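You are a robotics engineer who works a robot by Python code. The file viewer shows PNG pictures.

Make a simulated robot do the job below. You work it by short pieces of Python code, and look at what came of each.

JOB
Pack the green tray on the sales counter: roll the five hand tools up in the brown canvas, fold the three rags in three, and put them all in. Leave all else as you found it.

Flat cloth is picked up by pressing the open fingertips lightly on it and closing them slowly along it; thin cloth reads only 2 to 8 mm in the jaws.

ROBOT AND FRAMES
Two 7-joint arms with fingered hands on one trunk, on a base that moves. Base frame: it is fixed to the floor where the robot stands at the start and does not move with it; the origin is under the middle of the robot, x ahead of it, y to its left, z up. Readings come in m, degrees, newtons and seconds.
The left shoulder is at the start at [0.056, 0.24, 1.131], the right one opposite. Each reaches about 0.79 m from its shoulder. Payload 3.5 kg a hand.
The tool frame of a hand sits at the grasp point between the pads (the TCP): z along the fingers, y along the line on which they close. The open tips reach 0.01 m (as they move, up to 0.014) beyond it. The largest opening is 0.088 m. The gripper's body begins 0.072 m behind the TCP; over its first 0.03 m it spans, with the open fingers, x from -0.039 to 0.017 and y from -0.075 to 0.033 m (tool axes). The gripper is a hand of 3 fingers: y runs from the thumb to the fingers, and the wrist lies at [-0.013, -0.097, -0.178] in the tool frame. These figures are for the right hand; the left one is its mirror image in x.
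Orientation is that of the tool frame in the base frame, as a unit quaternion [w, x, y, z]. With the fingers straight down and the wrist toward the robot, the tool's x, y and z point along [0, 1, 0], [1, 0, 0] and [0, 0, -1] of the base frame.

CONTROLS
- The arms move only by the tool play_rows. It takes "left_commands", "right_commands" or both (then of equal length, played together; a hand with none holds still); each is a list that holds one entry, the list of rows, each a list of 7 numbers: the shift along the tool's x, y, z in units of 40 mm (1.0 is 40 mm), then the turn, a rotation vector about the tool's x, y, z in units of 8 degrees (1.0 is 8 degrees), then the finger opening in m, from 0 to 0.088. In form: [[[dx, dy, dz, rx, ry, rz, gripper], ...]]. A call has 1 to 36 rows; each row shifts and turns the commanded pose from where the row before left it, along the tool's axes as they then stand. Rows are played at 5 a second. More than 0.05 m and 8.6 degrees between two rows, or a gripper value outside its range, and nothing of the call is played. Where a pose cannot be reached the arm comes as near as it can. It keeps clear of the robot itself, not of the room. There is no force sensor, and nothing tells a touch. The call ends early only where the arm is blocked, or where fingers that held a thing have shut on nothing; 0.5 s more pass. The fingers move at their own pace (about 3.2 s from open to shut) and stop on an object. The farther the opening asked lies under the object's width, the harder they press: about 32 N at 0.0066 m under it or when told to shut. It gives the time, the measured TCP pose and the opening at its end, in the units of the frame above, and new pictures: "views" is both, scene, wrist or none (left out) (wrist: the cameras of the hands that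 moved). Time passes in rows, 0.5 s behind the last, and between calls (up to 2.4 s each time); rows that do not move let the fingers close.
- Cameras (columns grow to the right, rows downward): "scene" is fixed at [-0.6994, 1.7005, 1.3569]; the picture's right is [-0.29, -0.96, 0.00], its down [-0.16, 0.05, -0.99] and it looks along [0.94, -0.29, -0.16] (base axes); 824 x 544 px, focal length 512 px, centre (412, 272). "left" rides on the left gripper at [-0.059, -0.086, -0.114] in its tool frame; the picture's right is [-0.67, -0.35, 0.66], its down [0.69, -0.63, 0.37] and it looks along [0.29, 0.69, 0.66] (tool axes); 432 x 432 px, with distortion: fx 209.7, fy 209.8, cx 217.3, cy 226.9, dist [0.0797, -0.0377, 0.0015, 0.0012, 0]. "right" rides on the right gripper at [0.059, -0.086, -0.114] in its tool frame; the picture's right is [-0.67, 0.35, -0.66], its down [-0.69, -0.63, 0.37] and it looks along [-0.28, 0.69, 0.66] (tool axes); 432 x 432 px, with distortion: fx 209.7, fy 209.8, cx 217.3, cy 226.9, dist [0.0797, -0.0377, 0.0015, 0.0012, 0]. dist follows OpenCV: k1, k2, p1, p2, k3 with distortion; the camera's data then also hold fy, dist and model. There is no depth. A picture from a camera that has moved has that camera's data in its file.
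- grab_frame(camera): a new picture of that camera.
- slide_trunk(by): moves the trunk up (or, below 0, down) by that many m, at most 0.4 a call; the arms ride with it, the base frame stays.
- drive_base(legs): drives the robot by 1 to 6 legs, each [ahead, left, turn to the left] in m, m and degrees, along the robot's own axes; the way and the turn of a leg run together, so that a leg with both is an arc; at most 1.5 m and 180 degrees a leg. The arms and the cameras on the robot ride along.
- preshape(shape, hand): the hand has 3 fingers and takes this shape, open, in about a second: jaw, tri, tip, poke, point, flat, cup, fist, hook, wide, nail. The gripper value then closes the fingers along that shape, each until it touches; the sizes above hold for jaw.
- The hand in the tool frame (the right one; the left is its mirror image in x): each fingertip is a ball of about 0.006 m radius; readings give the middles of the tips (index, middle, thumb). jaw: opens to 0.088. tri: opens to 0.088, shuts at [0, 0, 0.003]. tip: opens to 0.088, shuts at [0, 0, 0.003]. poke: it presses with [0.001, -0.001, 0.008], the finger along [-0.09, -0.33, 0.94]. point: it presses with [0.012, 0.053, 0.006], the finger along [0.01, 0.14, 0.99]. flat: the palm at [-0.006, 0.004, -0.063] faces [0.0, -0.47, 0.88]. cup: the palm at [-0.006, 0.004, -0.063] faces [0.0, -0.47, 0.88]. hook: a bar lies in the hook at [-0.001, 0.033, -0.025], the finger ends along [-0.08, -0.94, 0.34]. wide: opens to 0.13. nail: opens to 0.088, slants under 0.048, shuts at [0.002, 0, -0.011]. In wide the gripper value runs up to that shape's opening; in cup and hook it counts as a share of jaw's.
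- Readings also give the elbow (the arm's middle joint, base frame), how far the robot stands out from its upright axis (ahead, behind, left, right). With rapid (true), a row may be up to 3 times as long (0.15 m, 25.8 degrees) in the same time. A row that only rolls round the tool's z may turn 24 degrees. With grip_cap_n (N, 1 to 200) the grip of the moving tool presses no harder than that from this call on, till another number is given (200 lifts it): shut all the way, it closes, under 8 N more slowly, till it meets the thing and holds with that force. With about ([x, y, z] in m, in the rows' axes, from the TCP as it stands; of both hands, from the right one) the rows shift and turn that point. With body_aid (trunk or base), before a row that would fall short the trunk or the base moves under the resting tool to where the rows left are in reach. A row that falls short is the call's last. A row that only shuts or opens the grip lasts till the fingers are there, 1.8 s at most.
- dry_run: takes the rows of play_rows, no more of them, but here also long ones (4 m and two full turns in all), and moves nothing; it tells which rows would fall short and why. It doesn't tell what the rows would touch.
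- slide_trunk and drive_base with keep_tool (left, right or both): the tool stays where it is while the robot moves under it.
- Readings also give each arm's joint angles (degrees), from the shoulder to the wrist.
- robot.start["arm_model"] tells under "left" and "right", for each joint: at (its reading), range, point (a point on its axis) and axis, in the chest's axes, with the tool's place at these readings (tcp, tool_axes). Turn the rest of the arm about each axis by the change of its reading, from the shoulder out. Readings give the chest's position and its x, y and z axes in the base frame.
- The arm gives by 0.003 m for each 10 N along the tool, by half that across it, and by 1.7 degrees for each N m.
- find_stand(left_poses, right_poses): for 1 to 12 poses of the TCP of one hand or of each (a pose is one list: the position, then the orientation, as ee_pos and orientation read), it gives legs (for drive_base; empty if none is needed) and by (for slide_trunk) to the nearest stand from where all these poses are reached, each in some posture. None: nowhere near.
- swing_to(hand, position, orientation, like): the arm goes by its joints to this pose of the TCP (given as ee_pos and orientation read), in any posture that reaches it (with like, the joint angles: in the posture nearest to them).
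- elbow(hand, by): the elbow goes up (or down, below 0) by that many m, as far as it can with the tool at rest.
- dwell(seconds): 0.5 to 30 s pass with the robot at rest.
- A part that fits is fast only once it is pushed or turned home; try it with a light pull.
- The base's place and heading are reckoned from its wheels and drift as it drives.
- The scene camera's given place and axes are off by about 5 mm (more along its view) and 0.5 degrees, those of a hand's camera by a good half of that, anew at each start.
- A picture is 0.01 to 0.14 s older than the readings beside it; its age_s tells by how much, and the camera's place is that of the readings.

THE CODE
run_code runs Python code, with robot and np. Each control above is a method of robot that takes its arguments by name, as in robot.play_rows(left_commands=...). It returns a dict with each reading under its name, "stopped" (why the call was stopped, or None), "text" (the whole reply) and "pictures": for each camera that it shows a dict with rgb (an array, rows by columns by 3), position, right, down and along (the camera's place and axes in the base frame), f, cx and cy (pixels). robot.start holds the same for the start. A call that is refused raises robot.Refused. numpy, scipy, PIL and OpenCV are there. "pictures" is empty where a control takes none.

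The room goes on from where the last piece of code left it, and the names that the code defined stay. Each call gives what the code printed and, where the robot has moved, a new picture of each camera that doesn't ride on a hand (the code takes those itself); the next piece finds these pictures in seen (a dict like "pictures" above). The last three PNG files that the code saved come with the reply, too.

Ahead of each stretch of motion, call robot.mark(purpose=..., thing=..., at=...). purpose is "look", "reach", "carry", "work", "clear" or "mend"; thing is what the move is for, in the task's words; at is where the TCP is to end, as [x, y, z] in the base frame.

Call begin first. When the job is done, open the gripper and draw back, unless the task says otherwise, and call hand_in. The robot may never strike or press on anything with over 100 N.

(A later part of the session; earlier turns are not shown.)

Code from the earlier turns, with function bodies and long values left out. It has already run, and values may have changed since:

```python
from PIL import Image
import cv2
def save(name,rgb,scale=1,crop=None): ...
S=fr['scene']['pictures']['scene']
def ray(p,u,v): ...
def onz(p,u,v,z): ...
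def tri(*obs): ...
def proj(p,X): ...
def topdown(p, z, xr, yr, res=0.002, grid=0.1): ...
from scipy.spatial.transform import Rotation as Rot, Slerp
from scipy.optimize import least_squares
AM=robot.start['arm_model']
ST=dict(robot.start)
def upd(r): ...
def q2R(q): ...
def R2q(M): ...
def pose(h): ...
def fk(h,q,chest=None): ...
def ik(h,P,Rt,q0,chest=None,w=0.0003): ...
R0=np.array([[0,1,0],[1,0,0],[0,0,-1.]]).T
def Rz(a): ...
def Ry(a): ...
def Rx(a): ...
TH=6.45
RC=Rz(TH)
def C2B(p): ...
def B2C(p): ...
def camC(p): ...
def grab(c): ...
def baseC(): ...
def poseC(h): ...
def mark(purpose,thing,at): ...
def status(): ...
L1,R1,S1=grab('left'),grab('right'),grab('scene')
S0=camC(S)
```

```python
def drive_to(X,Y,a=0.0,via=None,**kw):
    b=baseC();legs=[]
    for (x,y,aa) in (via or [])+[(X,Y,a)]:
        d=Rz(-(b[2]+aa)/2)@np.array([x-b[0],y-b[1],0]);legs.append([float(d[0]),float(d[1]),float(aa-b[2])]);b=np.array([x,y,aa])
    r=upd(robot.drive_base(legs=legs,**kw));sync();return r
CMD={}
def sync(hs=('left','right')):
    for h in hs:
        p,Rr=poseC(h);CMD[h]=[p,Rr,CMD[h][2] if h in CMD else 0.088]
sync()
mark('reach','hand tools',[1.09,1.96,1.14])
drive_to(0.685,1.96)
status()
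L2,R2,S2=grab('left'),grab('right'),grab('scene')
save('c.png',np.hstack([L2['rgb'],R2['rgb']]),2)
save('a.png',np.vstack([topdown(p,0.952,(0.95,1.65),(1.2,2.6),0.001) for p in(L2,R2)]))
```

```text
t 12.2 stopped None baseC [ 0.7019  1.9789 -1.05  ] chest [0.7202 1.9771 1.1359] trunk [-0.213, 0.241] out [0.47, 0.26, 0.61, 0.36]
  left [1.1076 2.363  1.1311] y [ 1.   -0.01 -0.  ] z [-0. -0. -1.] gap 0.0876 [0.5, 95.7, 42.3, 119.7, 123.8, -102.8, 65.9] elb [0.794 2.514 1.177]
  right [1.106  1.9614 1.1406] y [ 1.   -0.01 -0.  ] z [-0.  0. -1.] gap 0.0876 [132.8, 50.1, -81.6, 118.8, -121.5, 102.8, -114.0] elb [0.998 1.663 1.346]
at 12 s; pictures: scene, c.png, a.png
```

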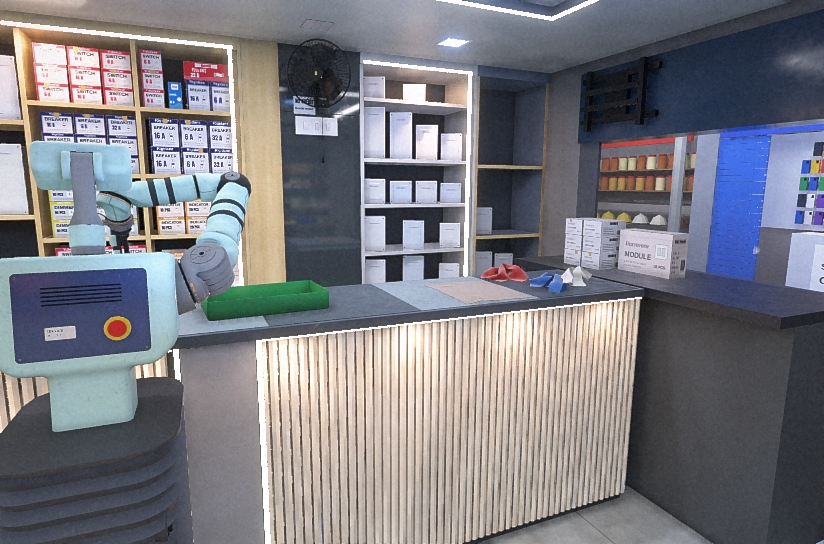

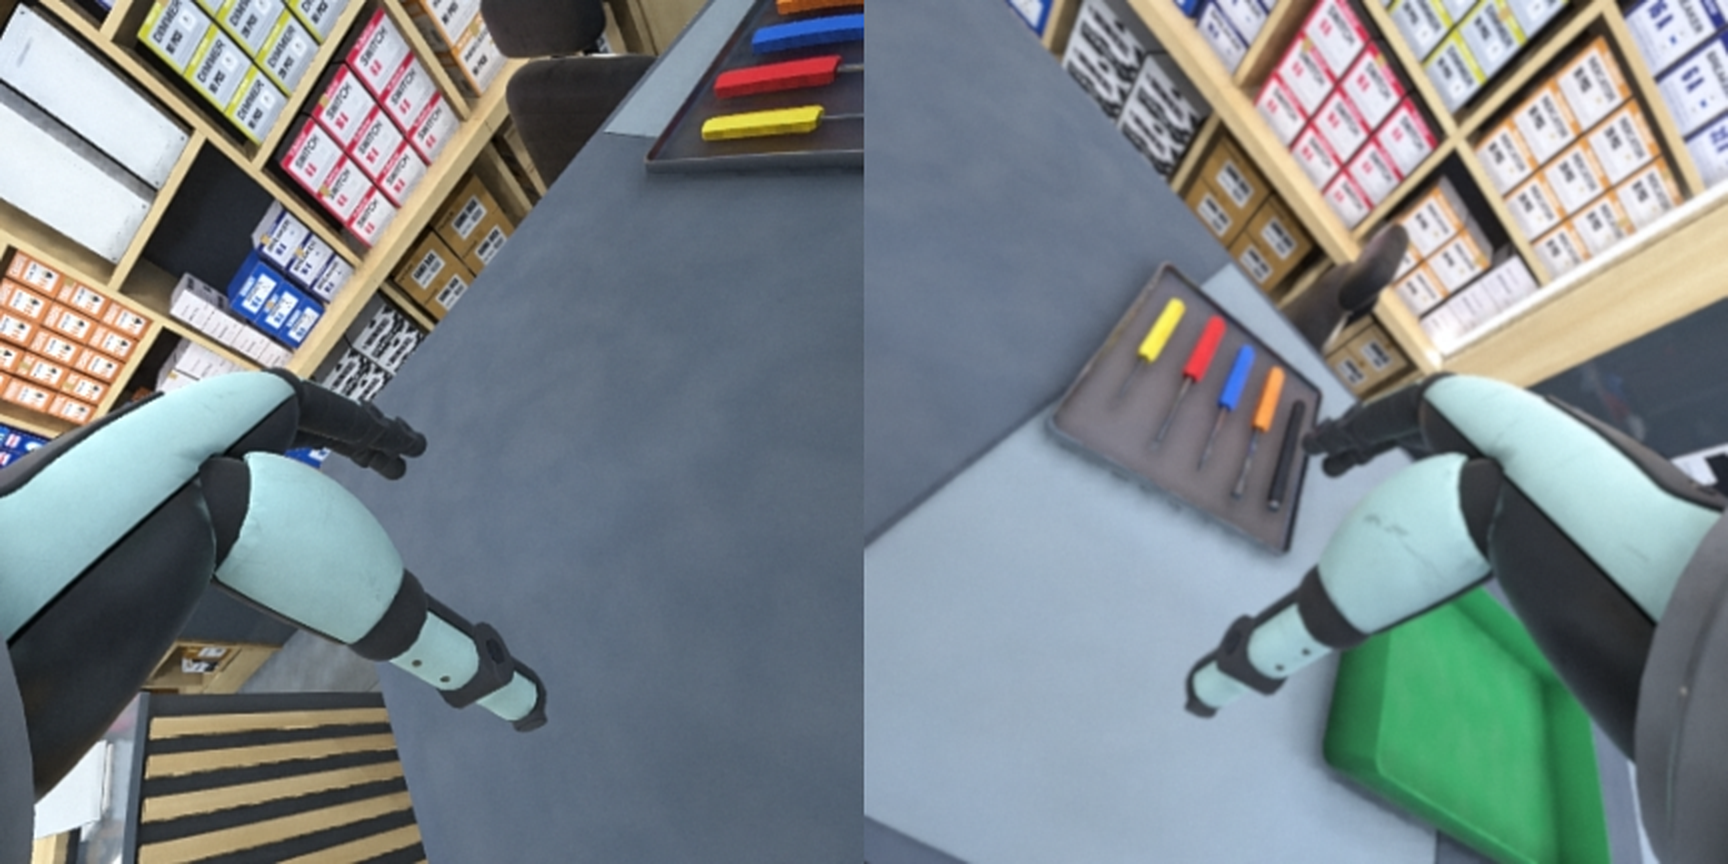

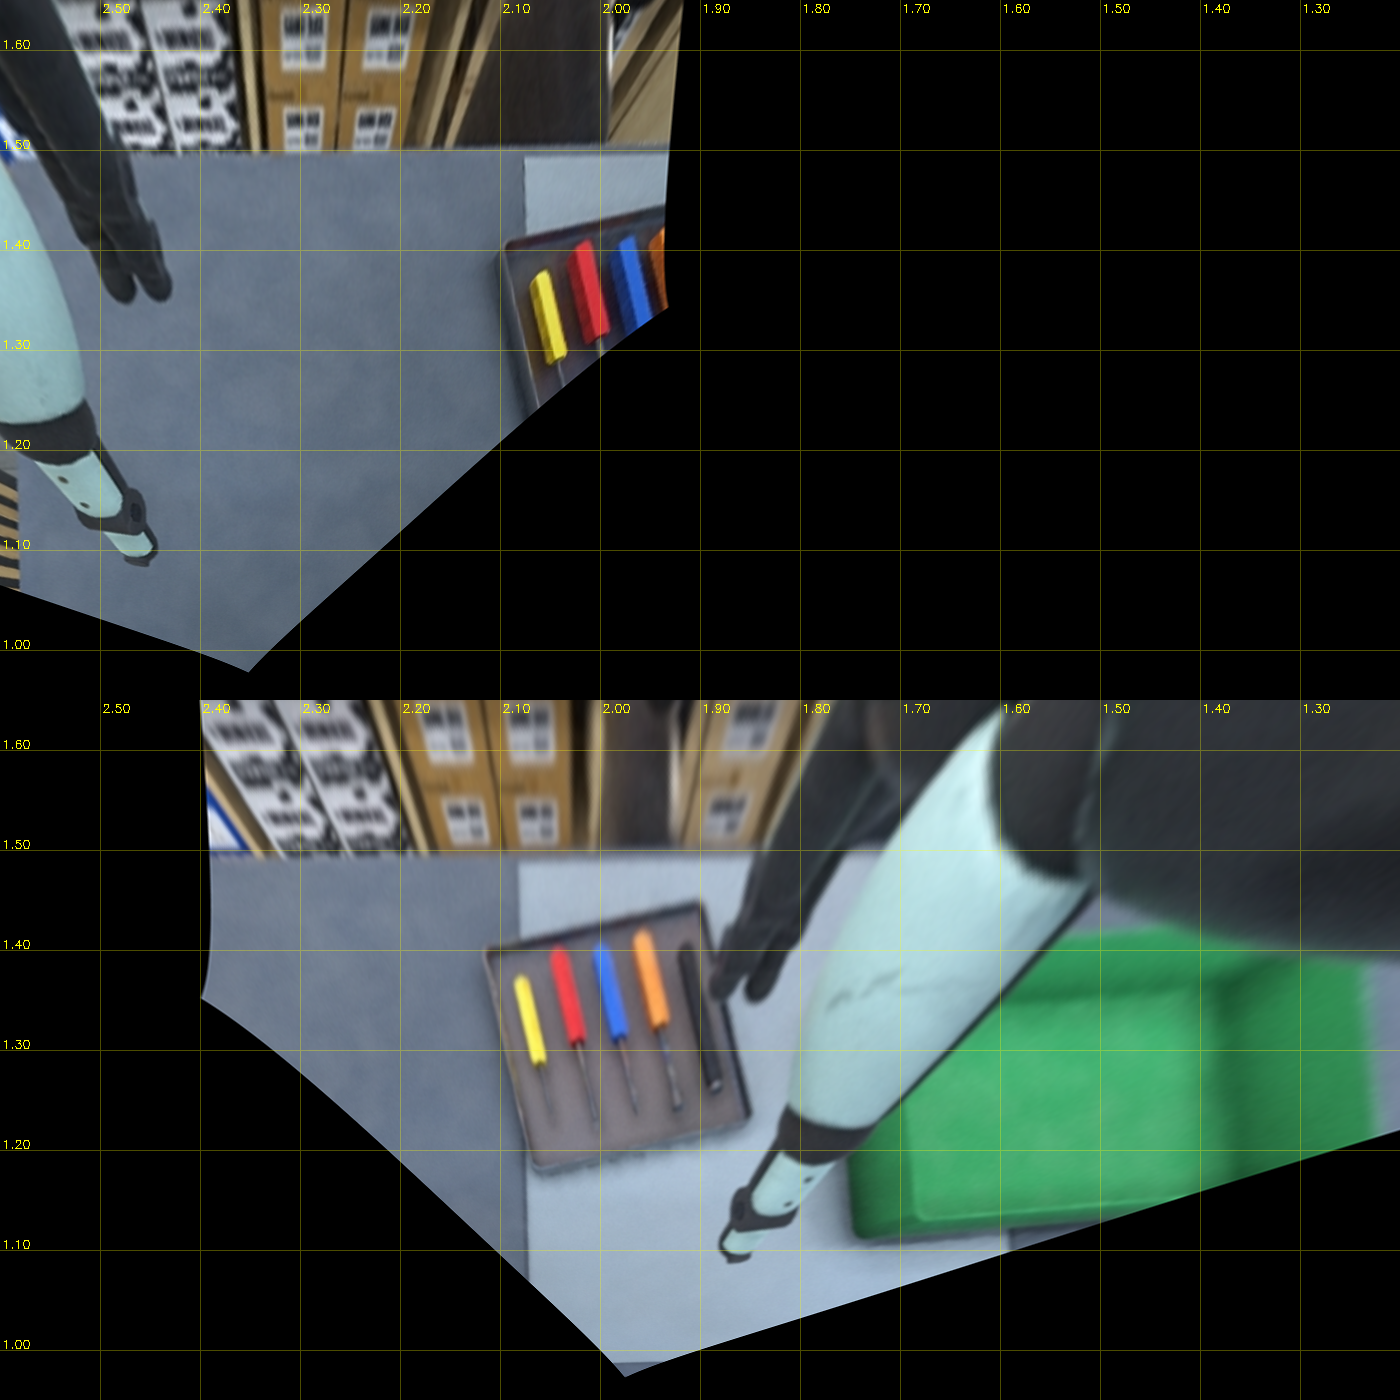

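```python
def zoom(p,box,s,step=10):
    im=Image.fromarray(p['rgb']).crop(box);im=np.array(im.resize((im.width*s,im.height*s),Image.BICUBIC))
    for u in range((box[0]//step+1)*step,box[2],step):
        c=int((u-box[0]+.5)*s);cv2.line(im,(c,0),(c,8),(255,255,0),1);cv2.putText(im,str(u),(c-12,20),0,0.4,(255,255,0),1)
    for v in range((box[1]//step+1)*step,box[3],step):
        c=int((v-box[1]+.5)*s);cv2.line(im,(0,c),(8,c),(255,255,0),1);cv2.putText(im,str(v),(10,c+4),0,0.4,(255,255,0),1)
    return im
save('a.png',zoom(L2,(290,0,432,100),8))
save('b.png',zoom(R2,(80,120,240,290),7))
save('c.png',np.hstack([topdown(p,0.962,(1.15,1.5),(1.8,2.15),0.0005,0.05) for p in(L2,R2)]))
```

```text
at 12 s; pictures: a.png, b.png, c.png
```

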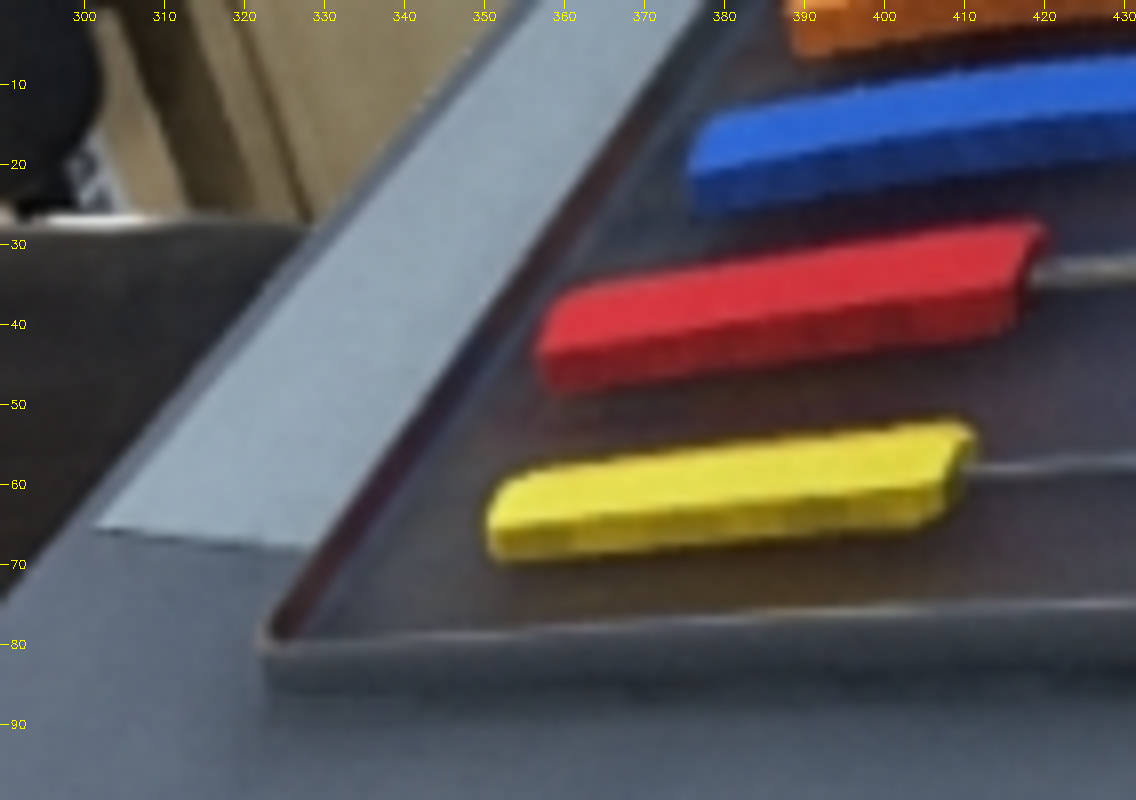

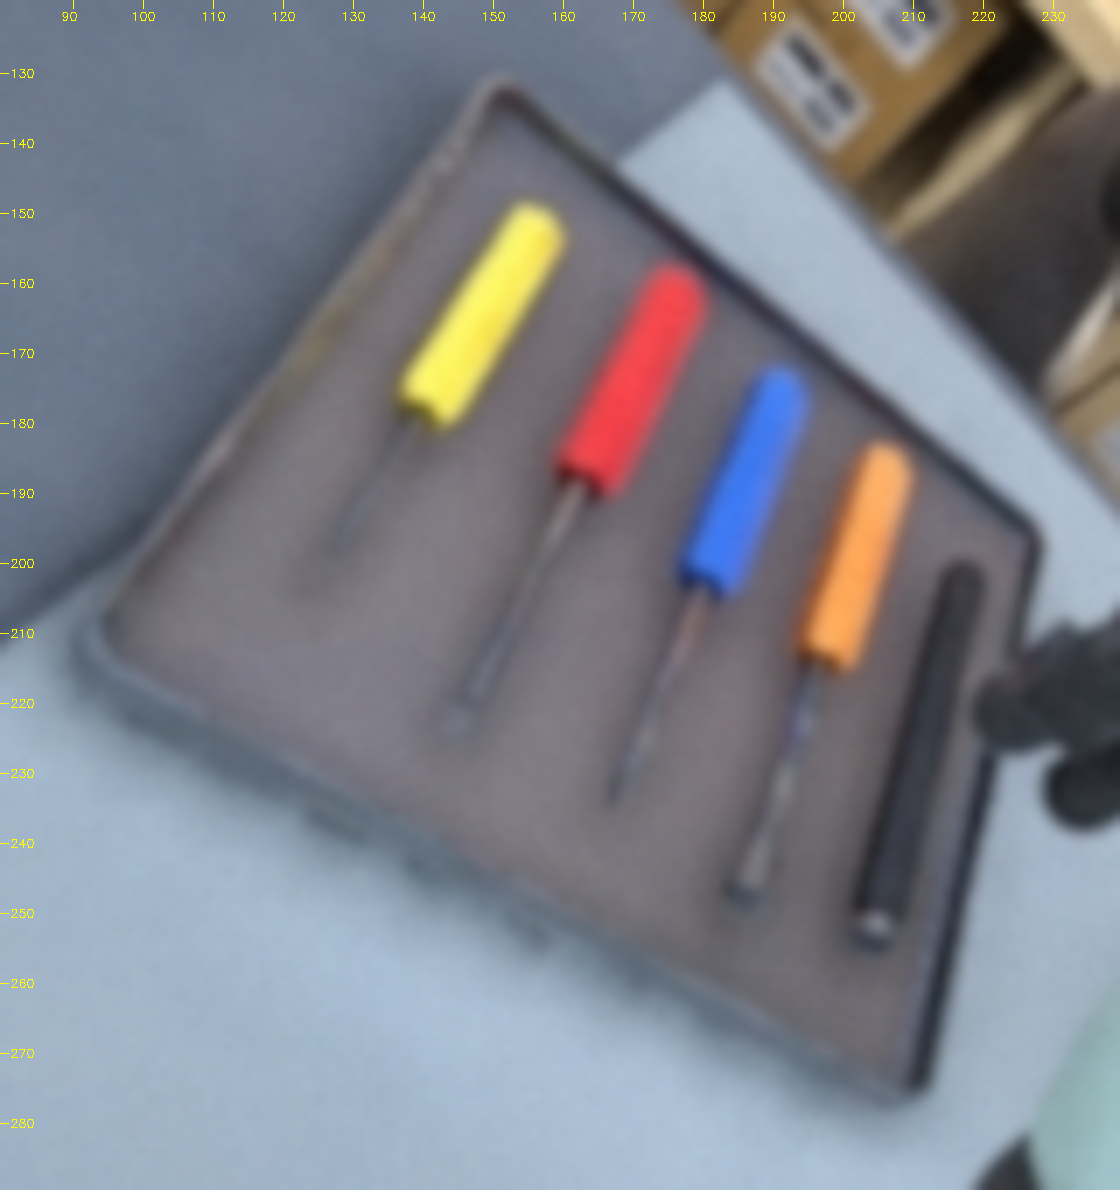

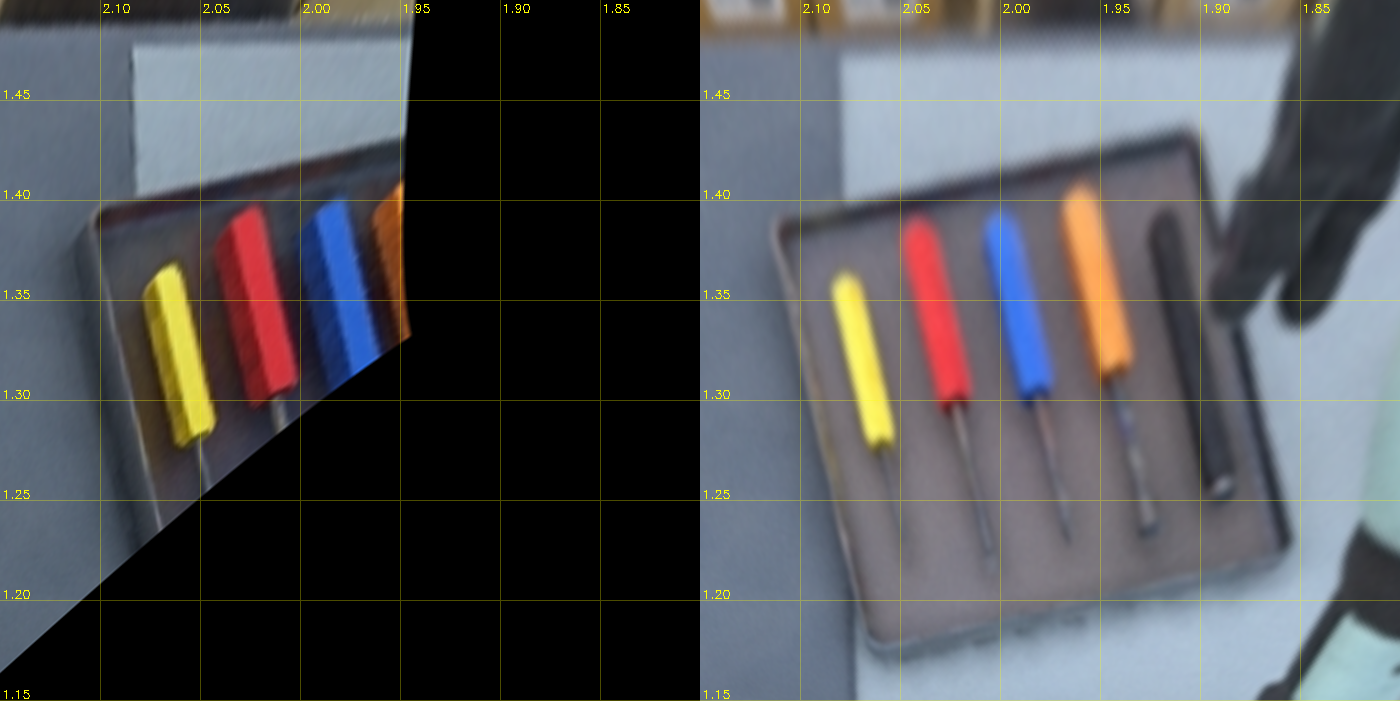

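```python
for n,a,b in[('panel',(301.5,65.3),(182.5,131)),('dish',(322,79.5),(150.5,131)),('yel',(408.5,58.3),(139,178.5)),('red',(417,33.8),(162,188)),('yelend',(352,62),(156.5,150)),('redend',(358.5,40),(177,158.5)),('blueend',(377,18.5),(191.5,173))]:
    print(n,tri((L2,*a),(R2,*b)))
def Rt(yaw=0,pitch=0,lean=0):
    # yaw about vertical, pitch about the tool x (fingers back >0), lean about closing line
    return Rz(yaw)@Rx(lean)@Ry(pitch)@R0
def chestC(): return B2C(ST['chest position']),RC.T@np.array(ST['chest axes']).T
for h,P in(('left',[1.305,2.066,0.968]),('left',[1.325,2.028,0.968]),('right',[1.34,1.95,0.968]),('right',[1.32,1.905,0.968]),('left',[1.33,1.987,0.968])):
    for lean in(0,10,20,30):
        Rr=Rt(12-90,0,-lean) if h=='left' else Rt(12+90,0,lean)
        q,e,ea=ik(h,np.array(P),Rr,ST[h+'_joint angles'],chestC())
        print(h,P,lean,Rr[:,2].round(2),q.round(0),round(e,4),round(ea,1),fk(h,q,chestC())[2][3].round(2))
```

```text
panel (array([1.4809, 2.0813, 0.9573]), [0.001696659109089985, 0.001696659109089688])
dish (array([1.3778, 2.1109, 0.9714]), [0.0021532570956355216, 0.002153257095635404])
yel (array([1.2726, 2.0591, 0.9694]), [0.0019110686692399956, 0.0019110686692400535])
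red (array([1.2914, 2.0236, 0.9716]), [0.0019184133530634486, 0.0019184133530640328])
yelend (array([1.3482, 2.0776, 0.9741]), [0.001601445292786204, 0.0016014452927860512])
redend (array([1.3712, 2.0432, 0.9769]), [0.0012628478835578268, 0.0012628478835578934])
blueend (array([1.3745, 2.0043, 0.9763]), [0.0014430529008568806, 0.0014430529008569886])
left [1.305, 2.066, 0.968] 0 [ 0.  0. -1.] [ 75.  38. -40.  68. 118. -93. -12.] 0.0 0.0 [1.06 2.31 1.08]
left [1.305, 2.066, 0.968] 10 [-0.17 -0.04 -0.98] [  78.   33.  -36.   55.  125. -104.  -10.] 0.0 0.0 [1.07 2.28 1.08]
left [1.305, 2.066, 0.968] 20 [-0.33 -0.07 -0.94] [  80.   20.  -11.   37.  117. -126.   -4.] 0.0 0.0 [1.08 2.22 1.08]
left [1.305, 2.066, 0.968] 30 [-0.49 -0.1  -0.87] [  93.   22.  -51.   11.  155. -121.  -15.] 0.0059 1.6 [1.08 2.2  1.13]
left [1.325, 2.028, 0.968] 0 [ 0.  0. -1.] [ 83.  34. -49.  58. 120. -87. -17.] 0.0 0.0 [1.07 2.27 1.1 ]
left [1.325, 2.028, 0.968] 10 [-0.17 -0.04 -0.98] [  84.   24.  -34.   41.  120. -104.  -15.] 0.0001 0.0 [1.08 2.23 1.1 ]
left [1.325, 2.028, 0.968] 20 [-0.33 -0.07 -0.94] [  97.   19.  -69.   11.  161. -107.  -26.] 0.0039 1.1 [1.08 2.17 1.14]
left [1.325, 2.028, 0.968] 30 [-0.49 -0.1  -0.87] [  94.   18.  -50.   11.  149. -113.  -17.] 0.0173 4.9 [1.08 2.18 1.13]
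right [1.34, 1.95, 0.968] 0 [ 0.  0. -1.] [ 105.   13. -126.   11. -150.  -99.  -61.] 0.0088 2.5 [1.07 1.8  1.15]
right [1.34, 1.95, 0.968] 10 [-0.17 -0.04 -0.98] [ 104.   13. -123.   11. -151. -103.  -54.] 0.0241 7.0 [1.07 1.8  1.15]
right [1.34, 1.95, 0.968] 20 [-0.33 -0.07 -0.94] [ 104.   13. -123.   11. -147. -108.  -46.] 0.0394 11.3 [1.07 1.8  1.15]
right [1.34, 1.95, 0.968] 30 [-0.49 -0.1  -0.87] [ 103.   13. -125.   11. -141. -113.  -39.] 0.0547 15.4 [1.07 1.8  1.14]
right [1.32, 1.905, 0.968] 0 [ 0.  0. -1.] [ 109.   24. -126.   31. -153.  -91.  -67.] 0.0 0.0 [1.08 1.75 1.19]
right [1.32, 1.905, 0.968] 10 [-0.17 -0.04 -0.98] [ 103.   16. -125.   11. -145. -112.  -52.] 0.0108 3.1 [1.08 1.78 1.15]
right [1.32, 1.905, 0.968] 20 [-0.33 -0.07 -0.94] [ 103.   16. -122.   11. -145. -117.  -44.] 0.0263 7.4 [1.08 1.78 1.14]
right [1.32, 1.905, 0.968] 30 [-0.49 -0.1  -0.87] [ 101.   17. -115.   11. -148. -122.  -35.] 0.0418 11.4 [1.08 1.78 1.14]
left [1.33, 1.987, 0.968] 0 [ 0.  0. -1.] [ 83.  24. -40.  51. 112. -91. -15.] 0.0 0.0 [1.08 2.23 1.09]
left [1.33, 1.987, 0.968] 10 [-0.17 -0.04 -0.98] [  87.   14.  -21.   30.  107. -105.  -17.] 0.0 0.0 [1.08 2.18 1.11]
left [1.33, 1.987, 0.968] 20 [-0.33 -0.07 -0.94] [  98.   15.  -72.   11.  161. -101.  -26.] 0.0093 2.7 [1.08 2.15 1.14]
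left [1.33, 1.987, 0.968] 30 [-0.49 -0.1  -0.87] [  96.   16.  -64.   11.  159. -105.  -19.] 0.0223 6.4 [1.08 2.16 1.13]
at 12 s; pictures: none, as the robot has not moved
```

```python
def tipsC(h):
    p,Rr=poseC(h);return np.array(ST[h+'_fingertips'])@Rr.T+p
def overlay_tips(p,h,box,s):
    im=zoom(p,box,s)
    for T in tipsC(h):
        d=T-p['position'];a=np.cross(d,[0,0,1.]);a/=np.linalg.norm(a);b=np.cross(d,a);b/=np.linalg.norm(b)
        pts=proj(p,[T+0.006*(np.cos(t)*a+np.sin(t)*b) for t in np.linspace(0,6.3,30)])
        pts=((pts-box[:2]+.5)*s).astype(np.int32);cv2.polylines(im,[pts],False,(255,0,0),1)
    return im
save('a.png',np.vstack([np.hstack([overlay_tips(L2,'left',(170,195,230,255),8),overlay_tips(L2,'left',(230,320,290,380),8)]),np.hstack([overlay_tips(R2,'right',(205,195,265,255),8),overlay_tips(R2,'right',(145,315,205,375),8)])]))
print(ST['left_fingertips'],ST['right_fingertips'])
for h,P in(('left',[1.295,2.064,0.972]),('left',[1.315,2.028,0.972]),('right',[1.33,1.95,0.972]),('right',[1.31,1.905,0.972]),('left',[1.32,1.987,0.972])):
    for lean in(0,10,20):
        Rr=Rt(12-90,0,lean) if h=='left' else Rt(12+90,0,-lean)
        q,e,ea=ik(h,np.array(P),Rr,ST[h+'_joint angles'],chestC())
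        print(h,P,lean,Rr[:,2].round(2),q.round(0),round(e,4),round(ea,1),fk(h,q,chestC())[2][3].round(2))
```

```text
[[-0.0049, 0.0491, 0.0013], [0.0089, 0.0496, 0.0032], [0.0005, -0.0513, 0.001]] [[0.0051, 0.0494, 0.0017], [-0.0092, 0.0502, 0.003], [-0.0009, -0.0501, 0.0007]]
left [1.295, 2.064, 0.972] 0 [ 0.  0. -1.] [ 75.  40. -41.  72. 118. -92. -10.] 0.0 0.0 [1.06 2.32 1.08]
left [1.295, 2.064, 0.972] 10 [ 0.17  0.04 -0.98] [ 76.  47. -50.  83. 111. -77. -13.] 0.0 0.0 [1.05 2.35 1.1 ]
left [1.295, 2.064, 0.972] 20 [ 0.33  0.07 -0.94] [ 75.  50. -52.  92.  99. -69. -11.] 0.0 0.0 [1.04 2.36 1.1 ]
left [1.315, 2.028, 0.972] 0 [ 0.  0. -1.] [ 83.  36. -52.  63. 122. -84. -16.] 0.0 0.0 [1.07 2.29 1.11]
left [1.315, 2.028, 0.972] 10 [ 0.17  0.04 -0.98] [ 84.  42. -58.  74. 113. -72. -16.] 0.0 0.0 [1.07 2.31 1.12]
left [1.315, 2.028, 0.972] 20 [ 0.33  0.07 -0.94] [ 73.  38. -43.  84.  94. -79. -11.] 0.0 0.0 [1.06 2.31 1.06]
right [1.33, 1.95, 0.972] 0 [ 0.  0. -1.] [ 105.   13. -126.   11. -148. -101.  -60.] 0.0039 1.1 [1.07 1.8  1.15]
right [1.33, 1.95, 0.972] 10 [ 0.17  0.04 -0.98] [ 115.   25. -129.   43. -156.  -71.  -79.] 0.0 0.0 [1.07 1.75 1.22]
right [1.33, 1.95, 0.972] 20 [ 0.33  0.07 -0.94] [ 119.   31. -131.   60. -158.  -50.  -96.] 0.0 0.0 [1.06 1.73 1.25]
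right [1.31, 1.905, 0.972] 0 [ 0.  0. -1.] [ 112.   28. -128.   40. -154.  -86.  -70.] 0.0 0.0 [1.07 1.74 1.21]
right [1.31, 1.905, 0.972] 10 [ 0.17  0.04 -0.98] [ 118.   34. -132.   58. -157.  -64.  -86.] 0.0 0.0 [1.06 1.71 1.25]
right [1.31, 1.905, 0.972] 20 [ 0.33  0.07 -0.94] [ 122.   39. -133.   71. -159.  -47. -101.] 0.0 0.0 [1.05 1.69 1.27]
left [1.32, 1.987, 0.972] 0 [ 0.  0. -1.] [ 84.  28. -45.  56. 115. -88. -13.] 0.0 0.0 [1.08 2.24 1.1 ]
left [1.32, 1.987, 0.972] 10 [ 0.17  0.04 -0.98] [ 83.  33. -52.  69. 107. -77. -12.] 0.0 0.0 [1.08 2.27 1.1 ]
left [1.32, 1.987, 0.972] 20 [ 0.33  0.07 -0.94] [ 84.  38. -59.  79.  97. -66. -10.] 0.0 0.0 [1.07 2.29 1.11]
at 12 s; pictures: a.png
```

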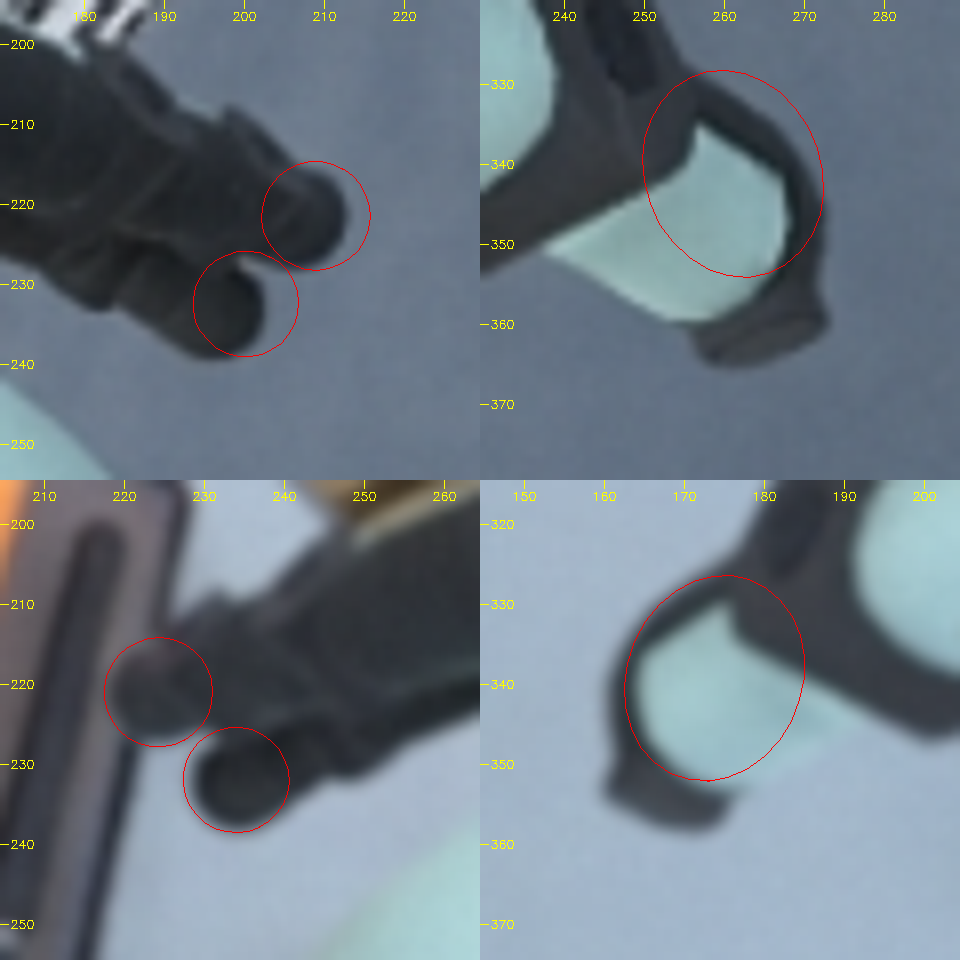

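```python
from scipy.interpolate import PchipInterpolator
LOG=[]
def ang(A,B): return np.degrees(np.linalg.norm(Rot.from_matrix(A.T@B).as_rotvec()))
def plan(left=None,right=None,step=0.035,rstep=6.5,ns=None,smooth=True):
    # keyframes (pos,R,gap); None entries keep the last value
    K={h:k for h,k in(('left',left),('right',right)) if k}
    n=max(len(k) for k in K.values());F={}
    for h,k in K.items():
        f=[list(CMD[h])]
        for i in range(n):
            e=k[i] if i<len(k) and k[i] is not None else (None,None,None)
            f.append([np.array(e[0],float) if e[0] is not None else f[-1][0],e[1] if e[1] is not None else f[-1][1],e[2] if e[2] is not None else f[-1][2]])
        F[h]=f
    N=[]
    for i in range(n):
        if ns and i<len(ns) and ns[i]: N.append(ns[i]);continue
        N.append(max(1,max(int(np.ceil(max(np.linalg.norm(f[i+1][0]-f[i][0])/step,ang(f[i][1],f[i+1][1])/rstep)-1e-6)) for f in F.values())))
    T=np.r_[0,np.cumsum(N)];tt=np.arange(1,T[-1]+1);out={}
    for h,f in F.items():
        Pk=np.array([e[0] for e in f])
        P=PchipInterpolator(T,Pk)(tt) if smooth and n>1 else np.stack([np.interp(tt,T,Pk[:,j]) for j in range(3)],1)
        if np.linalg.norm(np.diff(np.vstack([Pk[:1],P]),axis=0),axis=1).max()>0.049: P=np.stack([np.interp(tt,T,Pk[:,j]) for j in range(3)],1)
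        Rs=Slerp(T,Rot.from_matrix(np.array([e[1] for e in f])))(tt).as_matrix()
        G=[f[int(np.searchsorted(T,t))][2] for t in tt]
        out[h]=list(zip(P,Rs,G))
    return out
def torows(h,seq,start=None):
    p,Rr=(start or CMD[h])[:2];rows=[]
    for P,Rn,g in seq:
        rows.append([float(v) for v in np.r_[Rr.T@(P-p)/0.04,np.degrees(Rot.from_matrix(Rr.T@Rn).as_rotvec())/8,g]]);p,Rr=P,Rn
    return rows
def dry(pl):
    n=len(next(iter(pl.values())));k=int(np.ceil(n/36))
    idx=sorted(set(list(range(k-1,n,k))+[n-1]))[-36:]
    r=robot.dry_run(**{h+'_commands':[torows(h,[s[i] for i in idx])] for h,s in pl.items()});print('dry',n,'rows:',r['text'][:900]);return r
def run(pl,resync=True,quiet=False,**kw):
    n=len(next(iter(pl.values())))
    for a in range(0,n,36):
        r=upd(robot.play_rows(**{h+'_commands':[torows(h,s[a:a+36])] for h,s in pl.items()},**kw))
        for h,s in pl.items(): CMD[h]=list(s[min(a+36,n)-1])
        LOG.append({k:v for k,v in r.items() if k!='pictures'})
        if r['stopped']:
            print('STOPPED',r['stopped'],r['text'][:400]);sync(pl.keys());break
    if not quiet:
        for h in pl:
            p,Rr=poseC(h);print(h,p,'err mm',((p-CMD[h][0])*1000).round(1),'deg',round(ang(Rr,CMD[h][1]),1),'gap',ST[h+'_finger_gap'],'q',np.round(ST[h+'_joint angles']),'elb',B2C(ST[h+'_elbow']).round(2))
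    if resync: sync(pl.keys())
    return r
def move(left=None,right=None,step=0.035,rstep=6.5,ns=None,smooth=True,**kw):
    return run(plan(left,right,step,rstep,ns,smooth),**kw)
RLp=Rt(12-90,0,0);RRp=Rt(12+90,0,-8)
pl=plan(left=[([1.295,2.06,1.04],RLp,0.030)],right=[([1.27,1.80,1.10],RRp,0.030)])
dry(pl)
```

```text
dry 16 rows: right hand would fall short: row 8, 9, 10, 11, 12, 13, 14, 15, 16 (row 8: joint 7 at its end (1 is at the shoulder); short by 0.007 m and 3.0 degrees; another posture of the arm reaches the last pose; with body_aid the robot looks for a place from which the rows are in reach)
left fingertips at the last pose, as now bent (base frame): [[1.065, 2.144, 1.039], [1.078, 2.148, 1.038], [1.038, 2.24, 1.04]]
right fingertips at the last pose, as now bent (base frame): [[1.039, 1.976, 1.099], [1.052, 1.982, 1.1], [1.075, 1.884, 1.101]]
at 12 s; pictures: scene
```

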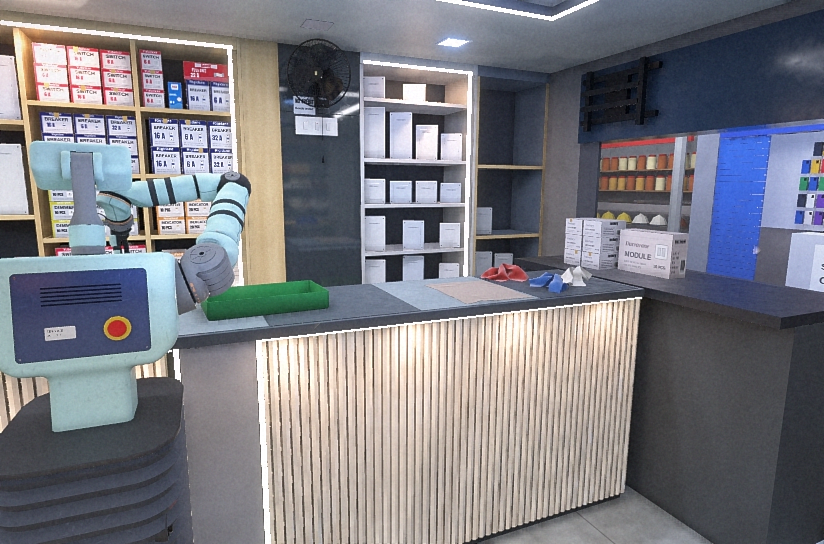

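```python
def _rod(a,t):
    K=np.array([[0,-a[2],a[1]],[a[2],0,-a[0]],[-a[1],a[0],0]]);return np.eye(3)+np.sin(t)*K+(1-np.cos(t))*K@K
_M={h:dict(a=np.array(m['axis'])/np.linalg.norm(m['axis'],axis=1)[:,None],p=np.array(m['point']),at=np.array(m['at']),rg=np.array(m['range']),tcp=np.array(m['tcp']),R=Rot.from_matrix(np.array(m['tool_axes']).T).as_matrix()) for h,m in AM.items()}
def fkj(h,q,ch):
    m=_M[h];Rm=ch[1].copy();t=ch[0].copy();A=np.zeros((7,3));Q=np.zeros((7,3));dq=np.radians(q-m['at'])
    for i in range(7):
        A[i]=Rm@m['a'][i];Q[i]=Rm@m['p'][i]+t;Ri=_rod(m['a'][i],dq[i]);t=Rm@(m['p'][i]-Ri@m['p'][i])+t;Rm=Rm@Ri
    P=Rm@m['tcp']+t;return P,Rm@m['R'],np.vstack([np.cross(A,P-Q).T,0.2*A.T]),Q
def ik2(h,P,Rr,q0,ch,it=40,center=0.0):
    rg=_M[h]['rg'];q=np.array(q0,float);mid=rg.mean(1);hw=(rg[:,1]-rg[:,0])/2
    for k in range(it):
        p,Rc,J,Q=fkj(h,q,ch);e=np.r_[P-p,0.2*Rot.from_matrix(Rr@Rc.T).as_rotvec()]
        if np.linalg.norm(e)<2e-4 and (not center or k>it//2):break
        u=(q-mid)/hw;W=1/(1+30*np.clip(np.abs(u)-0.8,0,1)**2*25)
        Jp=(W[:,None]*J.T)@np.linalg.inv((J*W)@J.T+1e-4*np.eye(6));d=Jp@e
        if center: d+=(np.eye(7)-Jp@J)@(-center*u**5)
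        d=np.degrees(d);d*=min(1,20/max(1e-9,np.abs(d).max()));q=np.clip(q+d,rg[:,0]+2,rg[:,1]-2)
    p,Rc,J,Q=fkj(h,q,ch);return q,np.linalg.norm(np.r_[P-p,0.2*Rot.from_matrix(Rr@Rc.T).as_rotvec()]),Q
def chrel(dz=0):
    cp,cR=chestC();b=baseC();Rb=Rz(-b[2]);return Rb@(cp-[b[0],b[1],0])+[0,0,dz],Rot.from_matrix(Rb@cR).as_matrix()
rng=np.random.default_rng(0)
def sols(h,P,Rr,ch,n=60):
    rg=_M[h]['rg'];out=[]
    for k in range(n):
        q,e,Q=ik2(h,np.array(P,float),Rr,rng.uniform(rg[:,0],rg[:,1]),ch,60,0.2)
        if e<1e-3 and not any(np.abs(q-o[0]).max()<25 for o in out): out.append((q,Q[3]))
    return sorted(out,key=lambda o:(np.sign(o[0][5]),o[0][2]))
for h,sg in(('right',-1),('left',1)):
  for nm,P,Rr in[('down',[0.42,sg*0.1,0.97],Rt(0)),('pitch-30',[0.42,sg*0.1,0.97],Rt(0,-30)),('pitch70',[0.46,sg*0.1,0.98],Rt(0,70)),('yawin',[0.61,sg*0.03,0.97],Rt(12-sg*90,0,sg*8))]:
    print(h,nm)
    for q,el in sols(h,P,Rr,chrel()): print('   ',q.round(0),el.round(2))
```

```text
right down
    [109.  59. -93. 136.  86. -93. 135.] [ 0.33 -0.38  1.24]
    [ 133.   53. -119.  135. -139.   70.  -80.] [ 0.3  -0.33  1.33]
right pitch-30
right pitch70
    [ 120.  -17.  132.   62.  -58. -142.   37.] [ 0.32 -0.05  1.18]
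    [120. -17. 132.  62.  11. 142. 106.] [ 0.32 -0.05  1.18]
right yawin
    [ 119.   27. -136.   52. -150.  -67.  -83.] [ 0.37 -0.23  1.24]
    [ 88.  31. -56.  53. 133. -89. -43.] [ 0.38 -0.28  1.12]
    [  79.   20.  -26.   53.  113. -109.  -33.] [ 0.37 -0.25  1.07]
    [  77.    5.    7.   52.   92. -131.  -29.] [ 0.36 -0.19  1.04]
    [ 115.  -13.  123.   53.  -24. -118.  -80.] [ 0.34 -0.08  1.17]
    [105.  35. -99.  53. -51.  70.  79.] [ 0.38 -0.27  1.2 ]
    [ 96.  34. -76.  53. -77.  79.  85.] [ 0.38 -0.28  1.15]
    [  84.   27.  -45.   53. -114.   97.   83.] [ 0.38 -0.27  1.1 ]
    [ 82.  -8.  37.  53. 136. 143.  34.] [ 0.35 -0.14  1.05]
    [115. -13. 123.  53.  76. 118.  20.] [ 0.34 -0.08  1.17]
left down
    [  91.   58.  -74.  136.   91. -110.  133.] [0.33 0.4  1.17]
    [ 132.   54. -120.  136. -140.   70.  -81.] [0.3  0.33 1.33]
left pitch-30
left pitch70
    [ 120.  -17.  132.   62.  -59. -142.   36.] [0.32 0.05 1.18]
    [120. -17. 132.  62.  10. 142. 105.] [0.32 0.05 1.18]
left yawin
    [ 91.  40. -70.  70. 121. -65. -19.] [0.37 0.32 1.14]
    [ 78.  31. -43.  70. 105. -85. -11.] [0.36 0.3  1.08]
    [  69.   11.   -7.   69.   86. -115.   -9.] [0.35 0.22 1.01]
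    [ 108.   41. -101.   70.  -58.   47.  120.] [0.36 0.3  1.22]
    [ 96.  42. -80.  70. -84.  58. 126.] [0.37 0.32 1.17]
    [  80.   33.  -47.   70. -119.   82.  121.] [0.36 0.3  1.09]
    [ 74. -12.  31.  69. 139. 134.  62.] [0.32 0.12 1.01]
at 12 s; pictures: none, as the robot has not moved
```

```python
ch=chestC();ch=(ch[0],Rot.from_matrix(ch[1]).as_matrix())
qt,e,Q=ik2('right',np.array([1.24,1.82,1.13]),RRp,[88,31,-56,53,133,-89,-43],ch,60,0.2);print(qt.round(0),e,Q[3])
q0=np.array(ST['right_joint angles'])
for s in np.linspace(0,1,11):
    p,Rr,J,Q=fkj('right',q0+(qt-q0)*s,ch);print(round(s,1),p.round(3),Rr[:,2].round(2),'elb',Q[3].round(2),'wr',Q[6].round(2))
for dz in(0,0.2):
  for x in(0.45,0.55,0.65):
    out=[]
    for pit in(-40,-20,0,20,40,60,80):
        so=[o for o in sols('left',[x,0.09,0.98],Rt(0,pit),chrel(dz),14) if o[0][5]<0 and o[0][2]<20]
        out.append((pit,so[-1][0].round(0).astype(int).tolist() if so else None))
    print(dz,x)
    for o in out: print('    ',o)
```

```text
[  83.   45.  -24.   75.  147. -130.   -7.] 0.0007364591410358047 [1.0489 1.6101 1.1335]
0.0 [1.103 1.96  1.143] [ 0.  0. -1.] elb [1.   1.66 1.35] wr [1.04 1.95 1.28]
0.1 [1.049 2.034 1.152] [-0.37  0.35 -0.86] elb [1.01 1.66 1.33] wr [1.04 1.97 1.28]
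0.2 [1.007 2.097 1.224] [-0.63  0.66 -0.41] elb [1.02 1.66 1.31] wr [1.04 1.98 1.31]
0.3 [1.017 2.124 1.336] [-0.58  0.78  0.22] elb [1.03 1.65 1.29] wr [1.06 1.98 1.34]
0.4 [1.093 2.102 1.437] [-0.19  0.66  0.73] elb [1.04 1.65 1.27] wr [1.09 1.97 1.38]
0.5 [1.207 2.041 1.474] [0.39 0.37 0.85] elb [1.05 1.64 1.25] wr [1.14 1.94 1.39]
0.6 [1.311 1.969 1.428] [0.85 0.07 0.52] elb [1.05 1.64 1.22] wr [1.19 1.9  1.38]
0.7 [1.359 1.912 1.329] [ 0.99 -0.1  -0.05] elb [1.05 1.63 1.2 ] wr [1.22 1.86 1.36]
0.8 [1.345 1.877 1.229] [ 0.81 -0.11 -0.58] elb [1.05 1.62 1.18] wr [1.24 1.83 1.32]
0.9 [1.294 1.851 1.162] [ 0.45 -0.05 -0.89] elb [1.05 1.62 1.16] wr [1.25 1.79 1.29]
1.0 [1.24 1.82 1.13] [ 0.14  0.03 -0.99] elb [1.05 1.61 1.13] wr [1.25 1.76 1.26]
0 0.45
     (-40, [12, -7, -28, 140, -10, -84, 39])
     (-20, [30, -7, -20, 137, 23, -130, 60])
     (0, [85, 54, -65, 129, 92, -115, 128])
     (20, [101, 56, -80, 114, 112, -95, 110])
     (40, [103, 51, -85, 97, 135, -100, 96])
     (60, None)
     (80, None)
0 0.55
     (-40, [30, 4, -21, 122, 0, -84, 51])
     (-20, [57, 34, -39, 118, 51, -116, 98])
     (0, [54, -10, 3, 105, 39, -142, 62])
     (20, [91, 45, -66, 88, 109, -105, 94])
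     (40, [95, 36, -70, 63, 132, -118, 86])
     (60, None)
     (80, None)
0 0.65
     (-40, [82, 47, -78, 101, 26, -83, 120])
     (-20, [54, 4, -8, 93, 22, -97, 52])
     (0, [68, 12, -12, 76, 50, -117, 66])
     (20, [83, 0, 16, 48, 38, -127, 56])
     (40, None)
     (60, None)
     (80, None)
0.2 0.45
     (-40, [3, 14, -39, 113, -41, -55, 78])
     (-20, [9, 10, -33, 118, -4, -79, 62])
     (0, [18, 3, -23, 115, 22, -107, 60])
     (20, [29, -1, -15, 103, 48, -134, 73])
     (40, [85, 40, -94, 87, 110, -78, 87])
     (60, [73, 29, -73, 62, 127, -111, 82])
     (80, None)
0.2 0.55
     (-40, [12, -1, -21, 97, -36, -39, 57])
     (-20, [22, 3, -21, 100, -1, -70, 51])
     (0, [39, 16, -30, 93, 35, -97, 70])
     (20, [46, 2, -10, 77, 43, -117, 61])
     (40, [62, -5, 10, 49, 41, -127, 57])
     (60, None)
     (80, None)
0.2 0.65
     (-40, [32, 1, -17, 74, -38, -35, 66])
     (-20, [42, 9, -24, 75, 4, -61, 58])
     (0, [52, 0, -6, 63, 18, -80, 44])
     (20, [72, 3, -5, 29, 34, -85, 43])
     (40, None)
     (60, None)
     (80, None)
at 12 s; pictures: none, as the robot has not moved
```

```python
Ph=np.array([1.305,1.945,1.09])
qt,e,Q=ik2('right',Ph,RRp,[95,35,-70,55,125,-75,-43],ch,60,0.0);print(qt.round(0),e,Q[3])
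mark('reach','orange hand tool',Ph)
try:
    r=upd(robot.swing_to(hand='right',position=C2B(Ph).tolist(),orientation=R2q(RC@RRp),like=qt.tolist()));sync();status()
    R3=grab('right');save('c.png',R3['rgb'],2)
    save('a.png',topdown(R3,0.97,(1.15,1.5),(1.8,2.15),0.0005,0.05))
except robot.Refused as ex: print('refused',ex)
```

```text
[102.  33. -61.  48. 147. -99. -36.] 3.496968040956763e-05 [1.0735 1.7068 1.1956]
t 17.8 stopped None baseC [ 0.7019  1.9788 -1.05  ] chest [0.7215 1.978  1.136 ] trunk [-0.213, 0.241] out [0.67, 0.26, 0.61, 0.34]
  left [1.1082 2.3644 1.1304] y [ 1.   -0.01 -0.  ] z [-0. -0. -1.] gap 0.0876 [0.4, 95.5, 42.5, 119.8, 123.8, -103.0, 65.9] elb [0.793 2.514 1.176]
  right [1.3049 1.9454 1.0903] y [-0.21  0.98 -0.  ] z [ 0.14  0.03 -0.99] gap 0.0876 [101.2, 33.3, -57.9, 50.6, 145.1, -99.9, -33.9] elb [1.074 1.702 1.192]
at 18 s; pictures: scene, c.png, a.png
```

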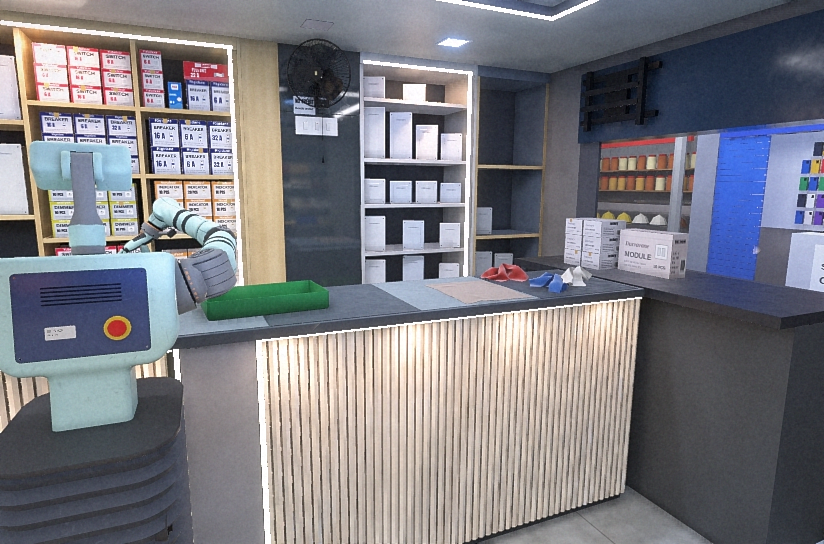

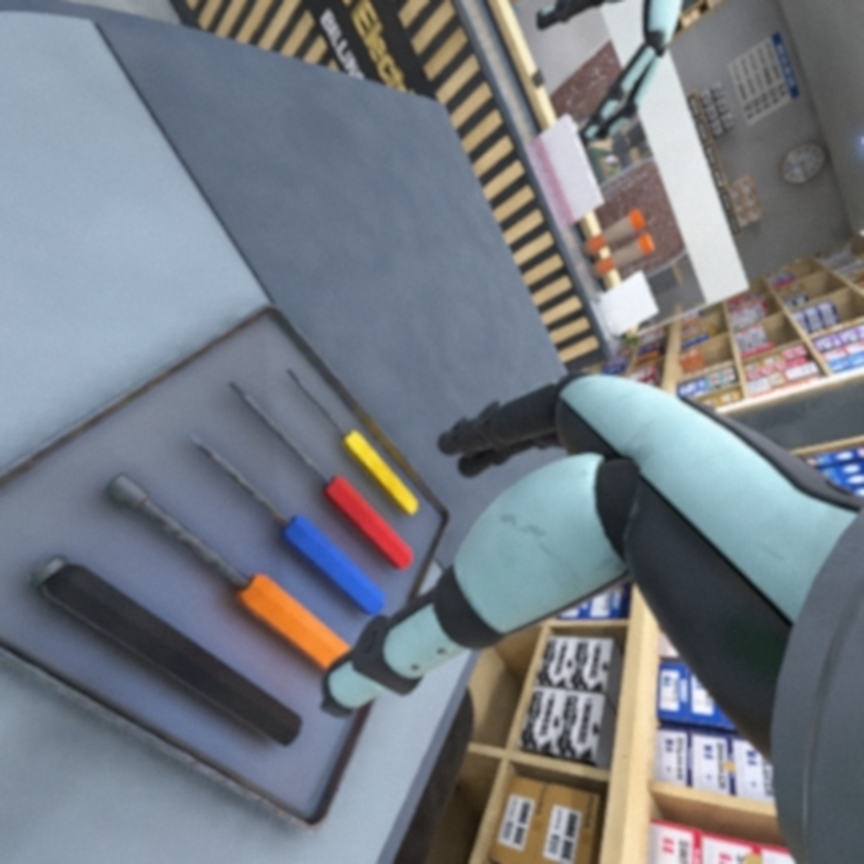

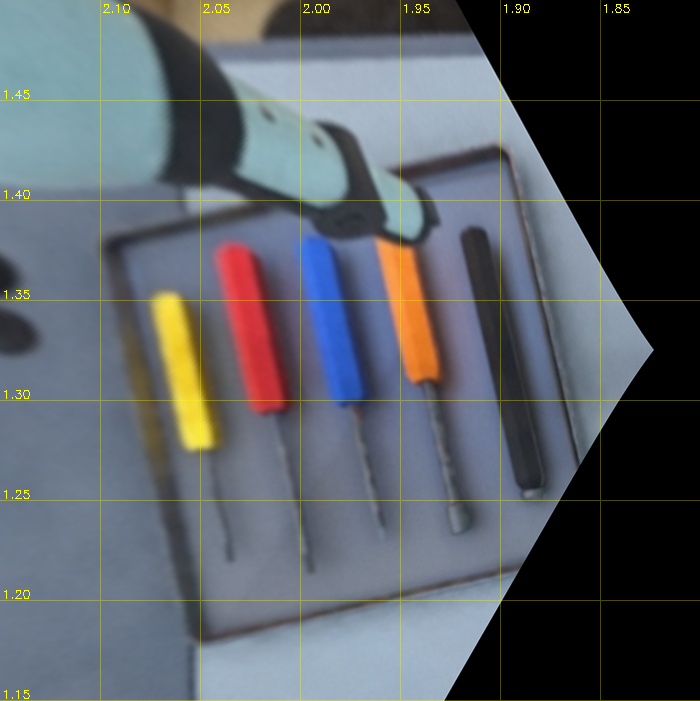

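```python
save('a.png',zoom(R3,(0,135,240,430),5))
save('b.png',np.hstack([zoom(L1,(225,100,265,135),12),zoom(R1,(130,55,170,90),12),zoom(L1,(165,145,205,180),12)]))
```

```text
at 18 s; pictures: a.png, b.png
```

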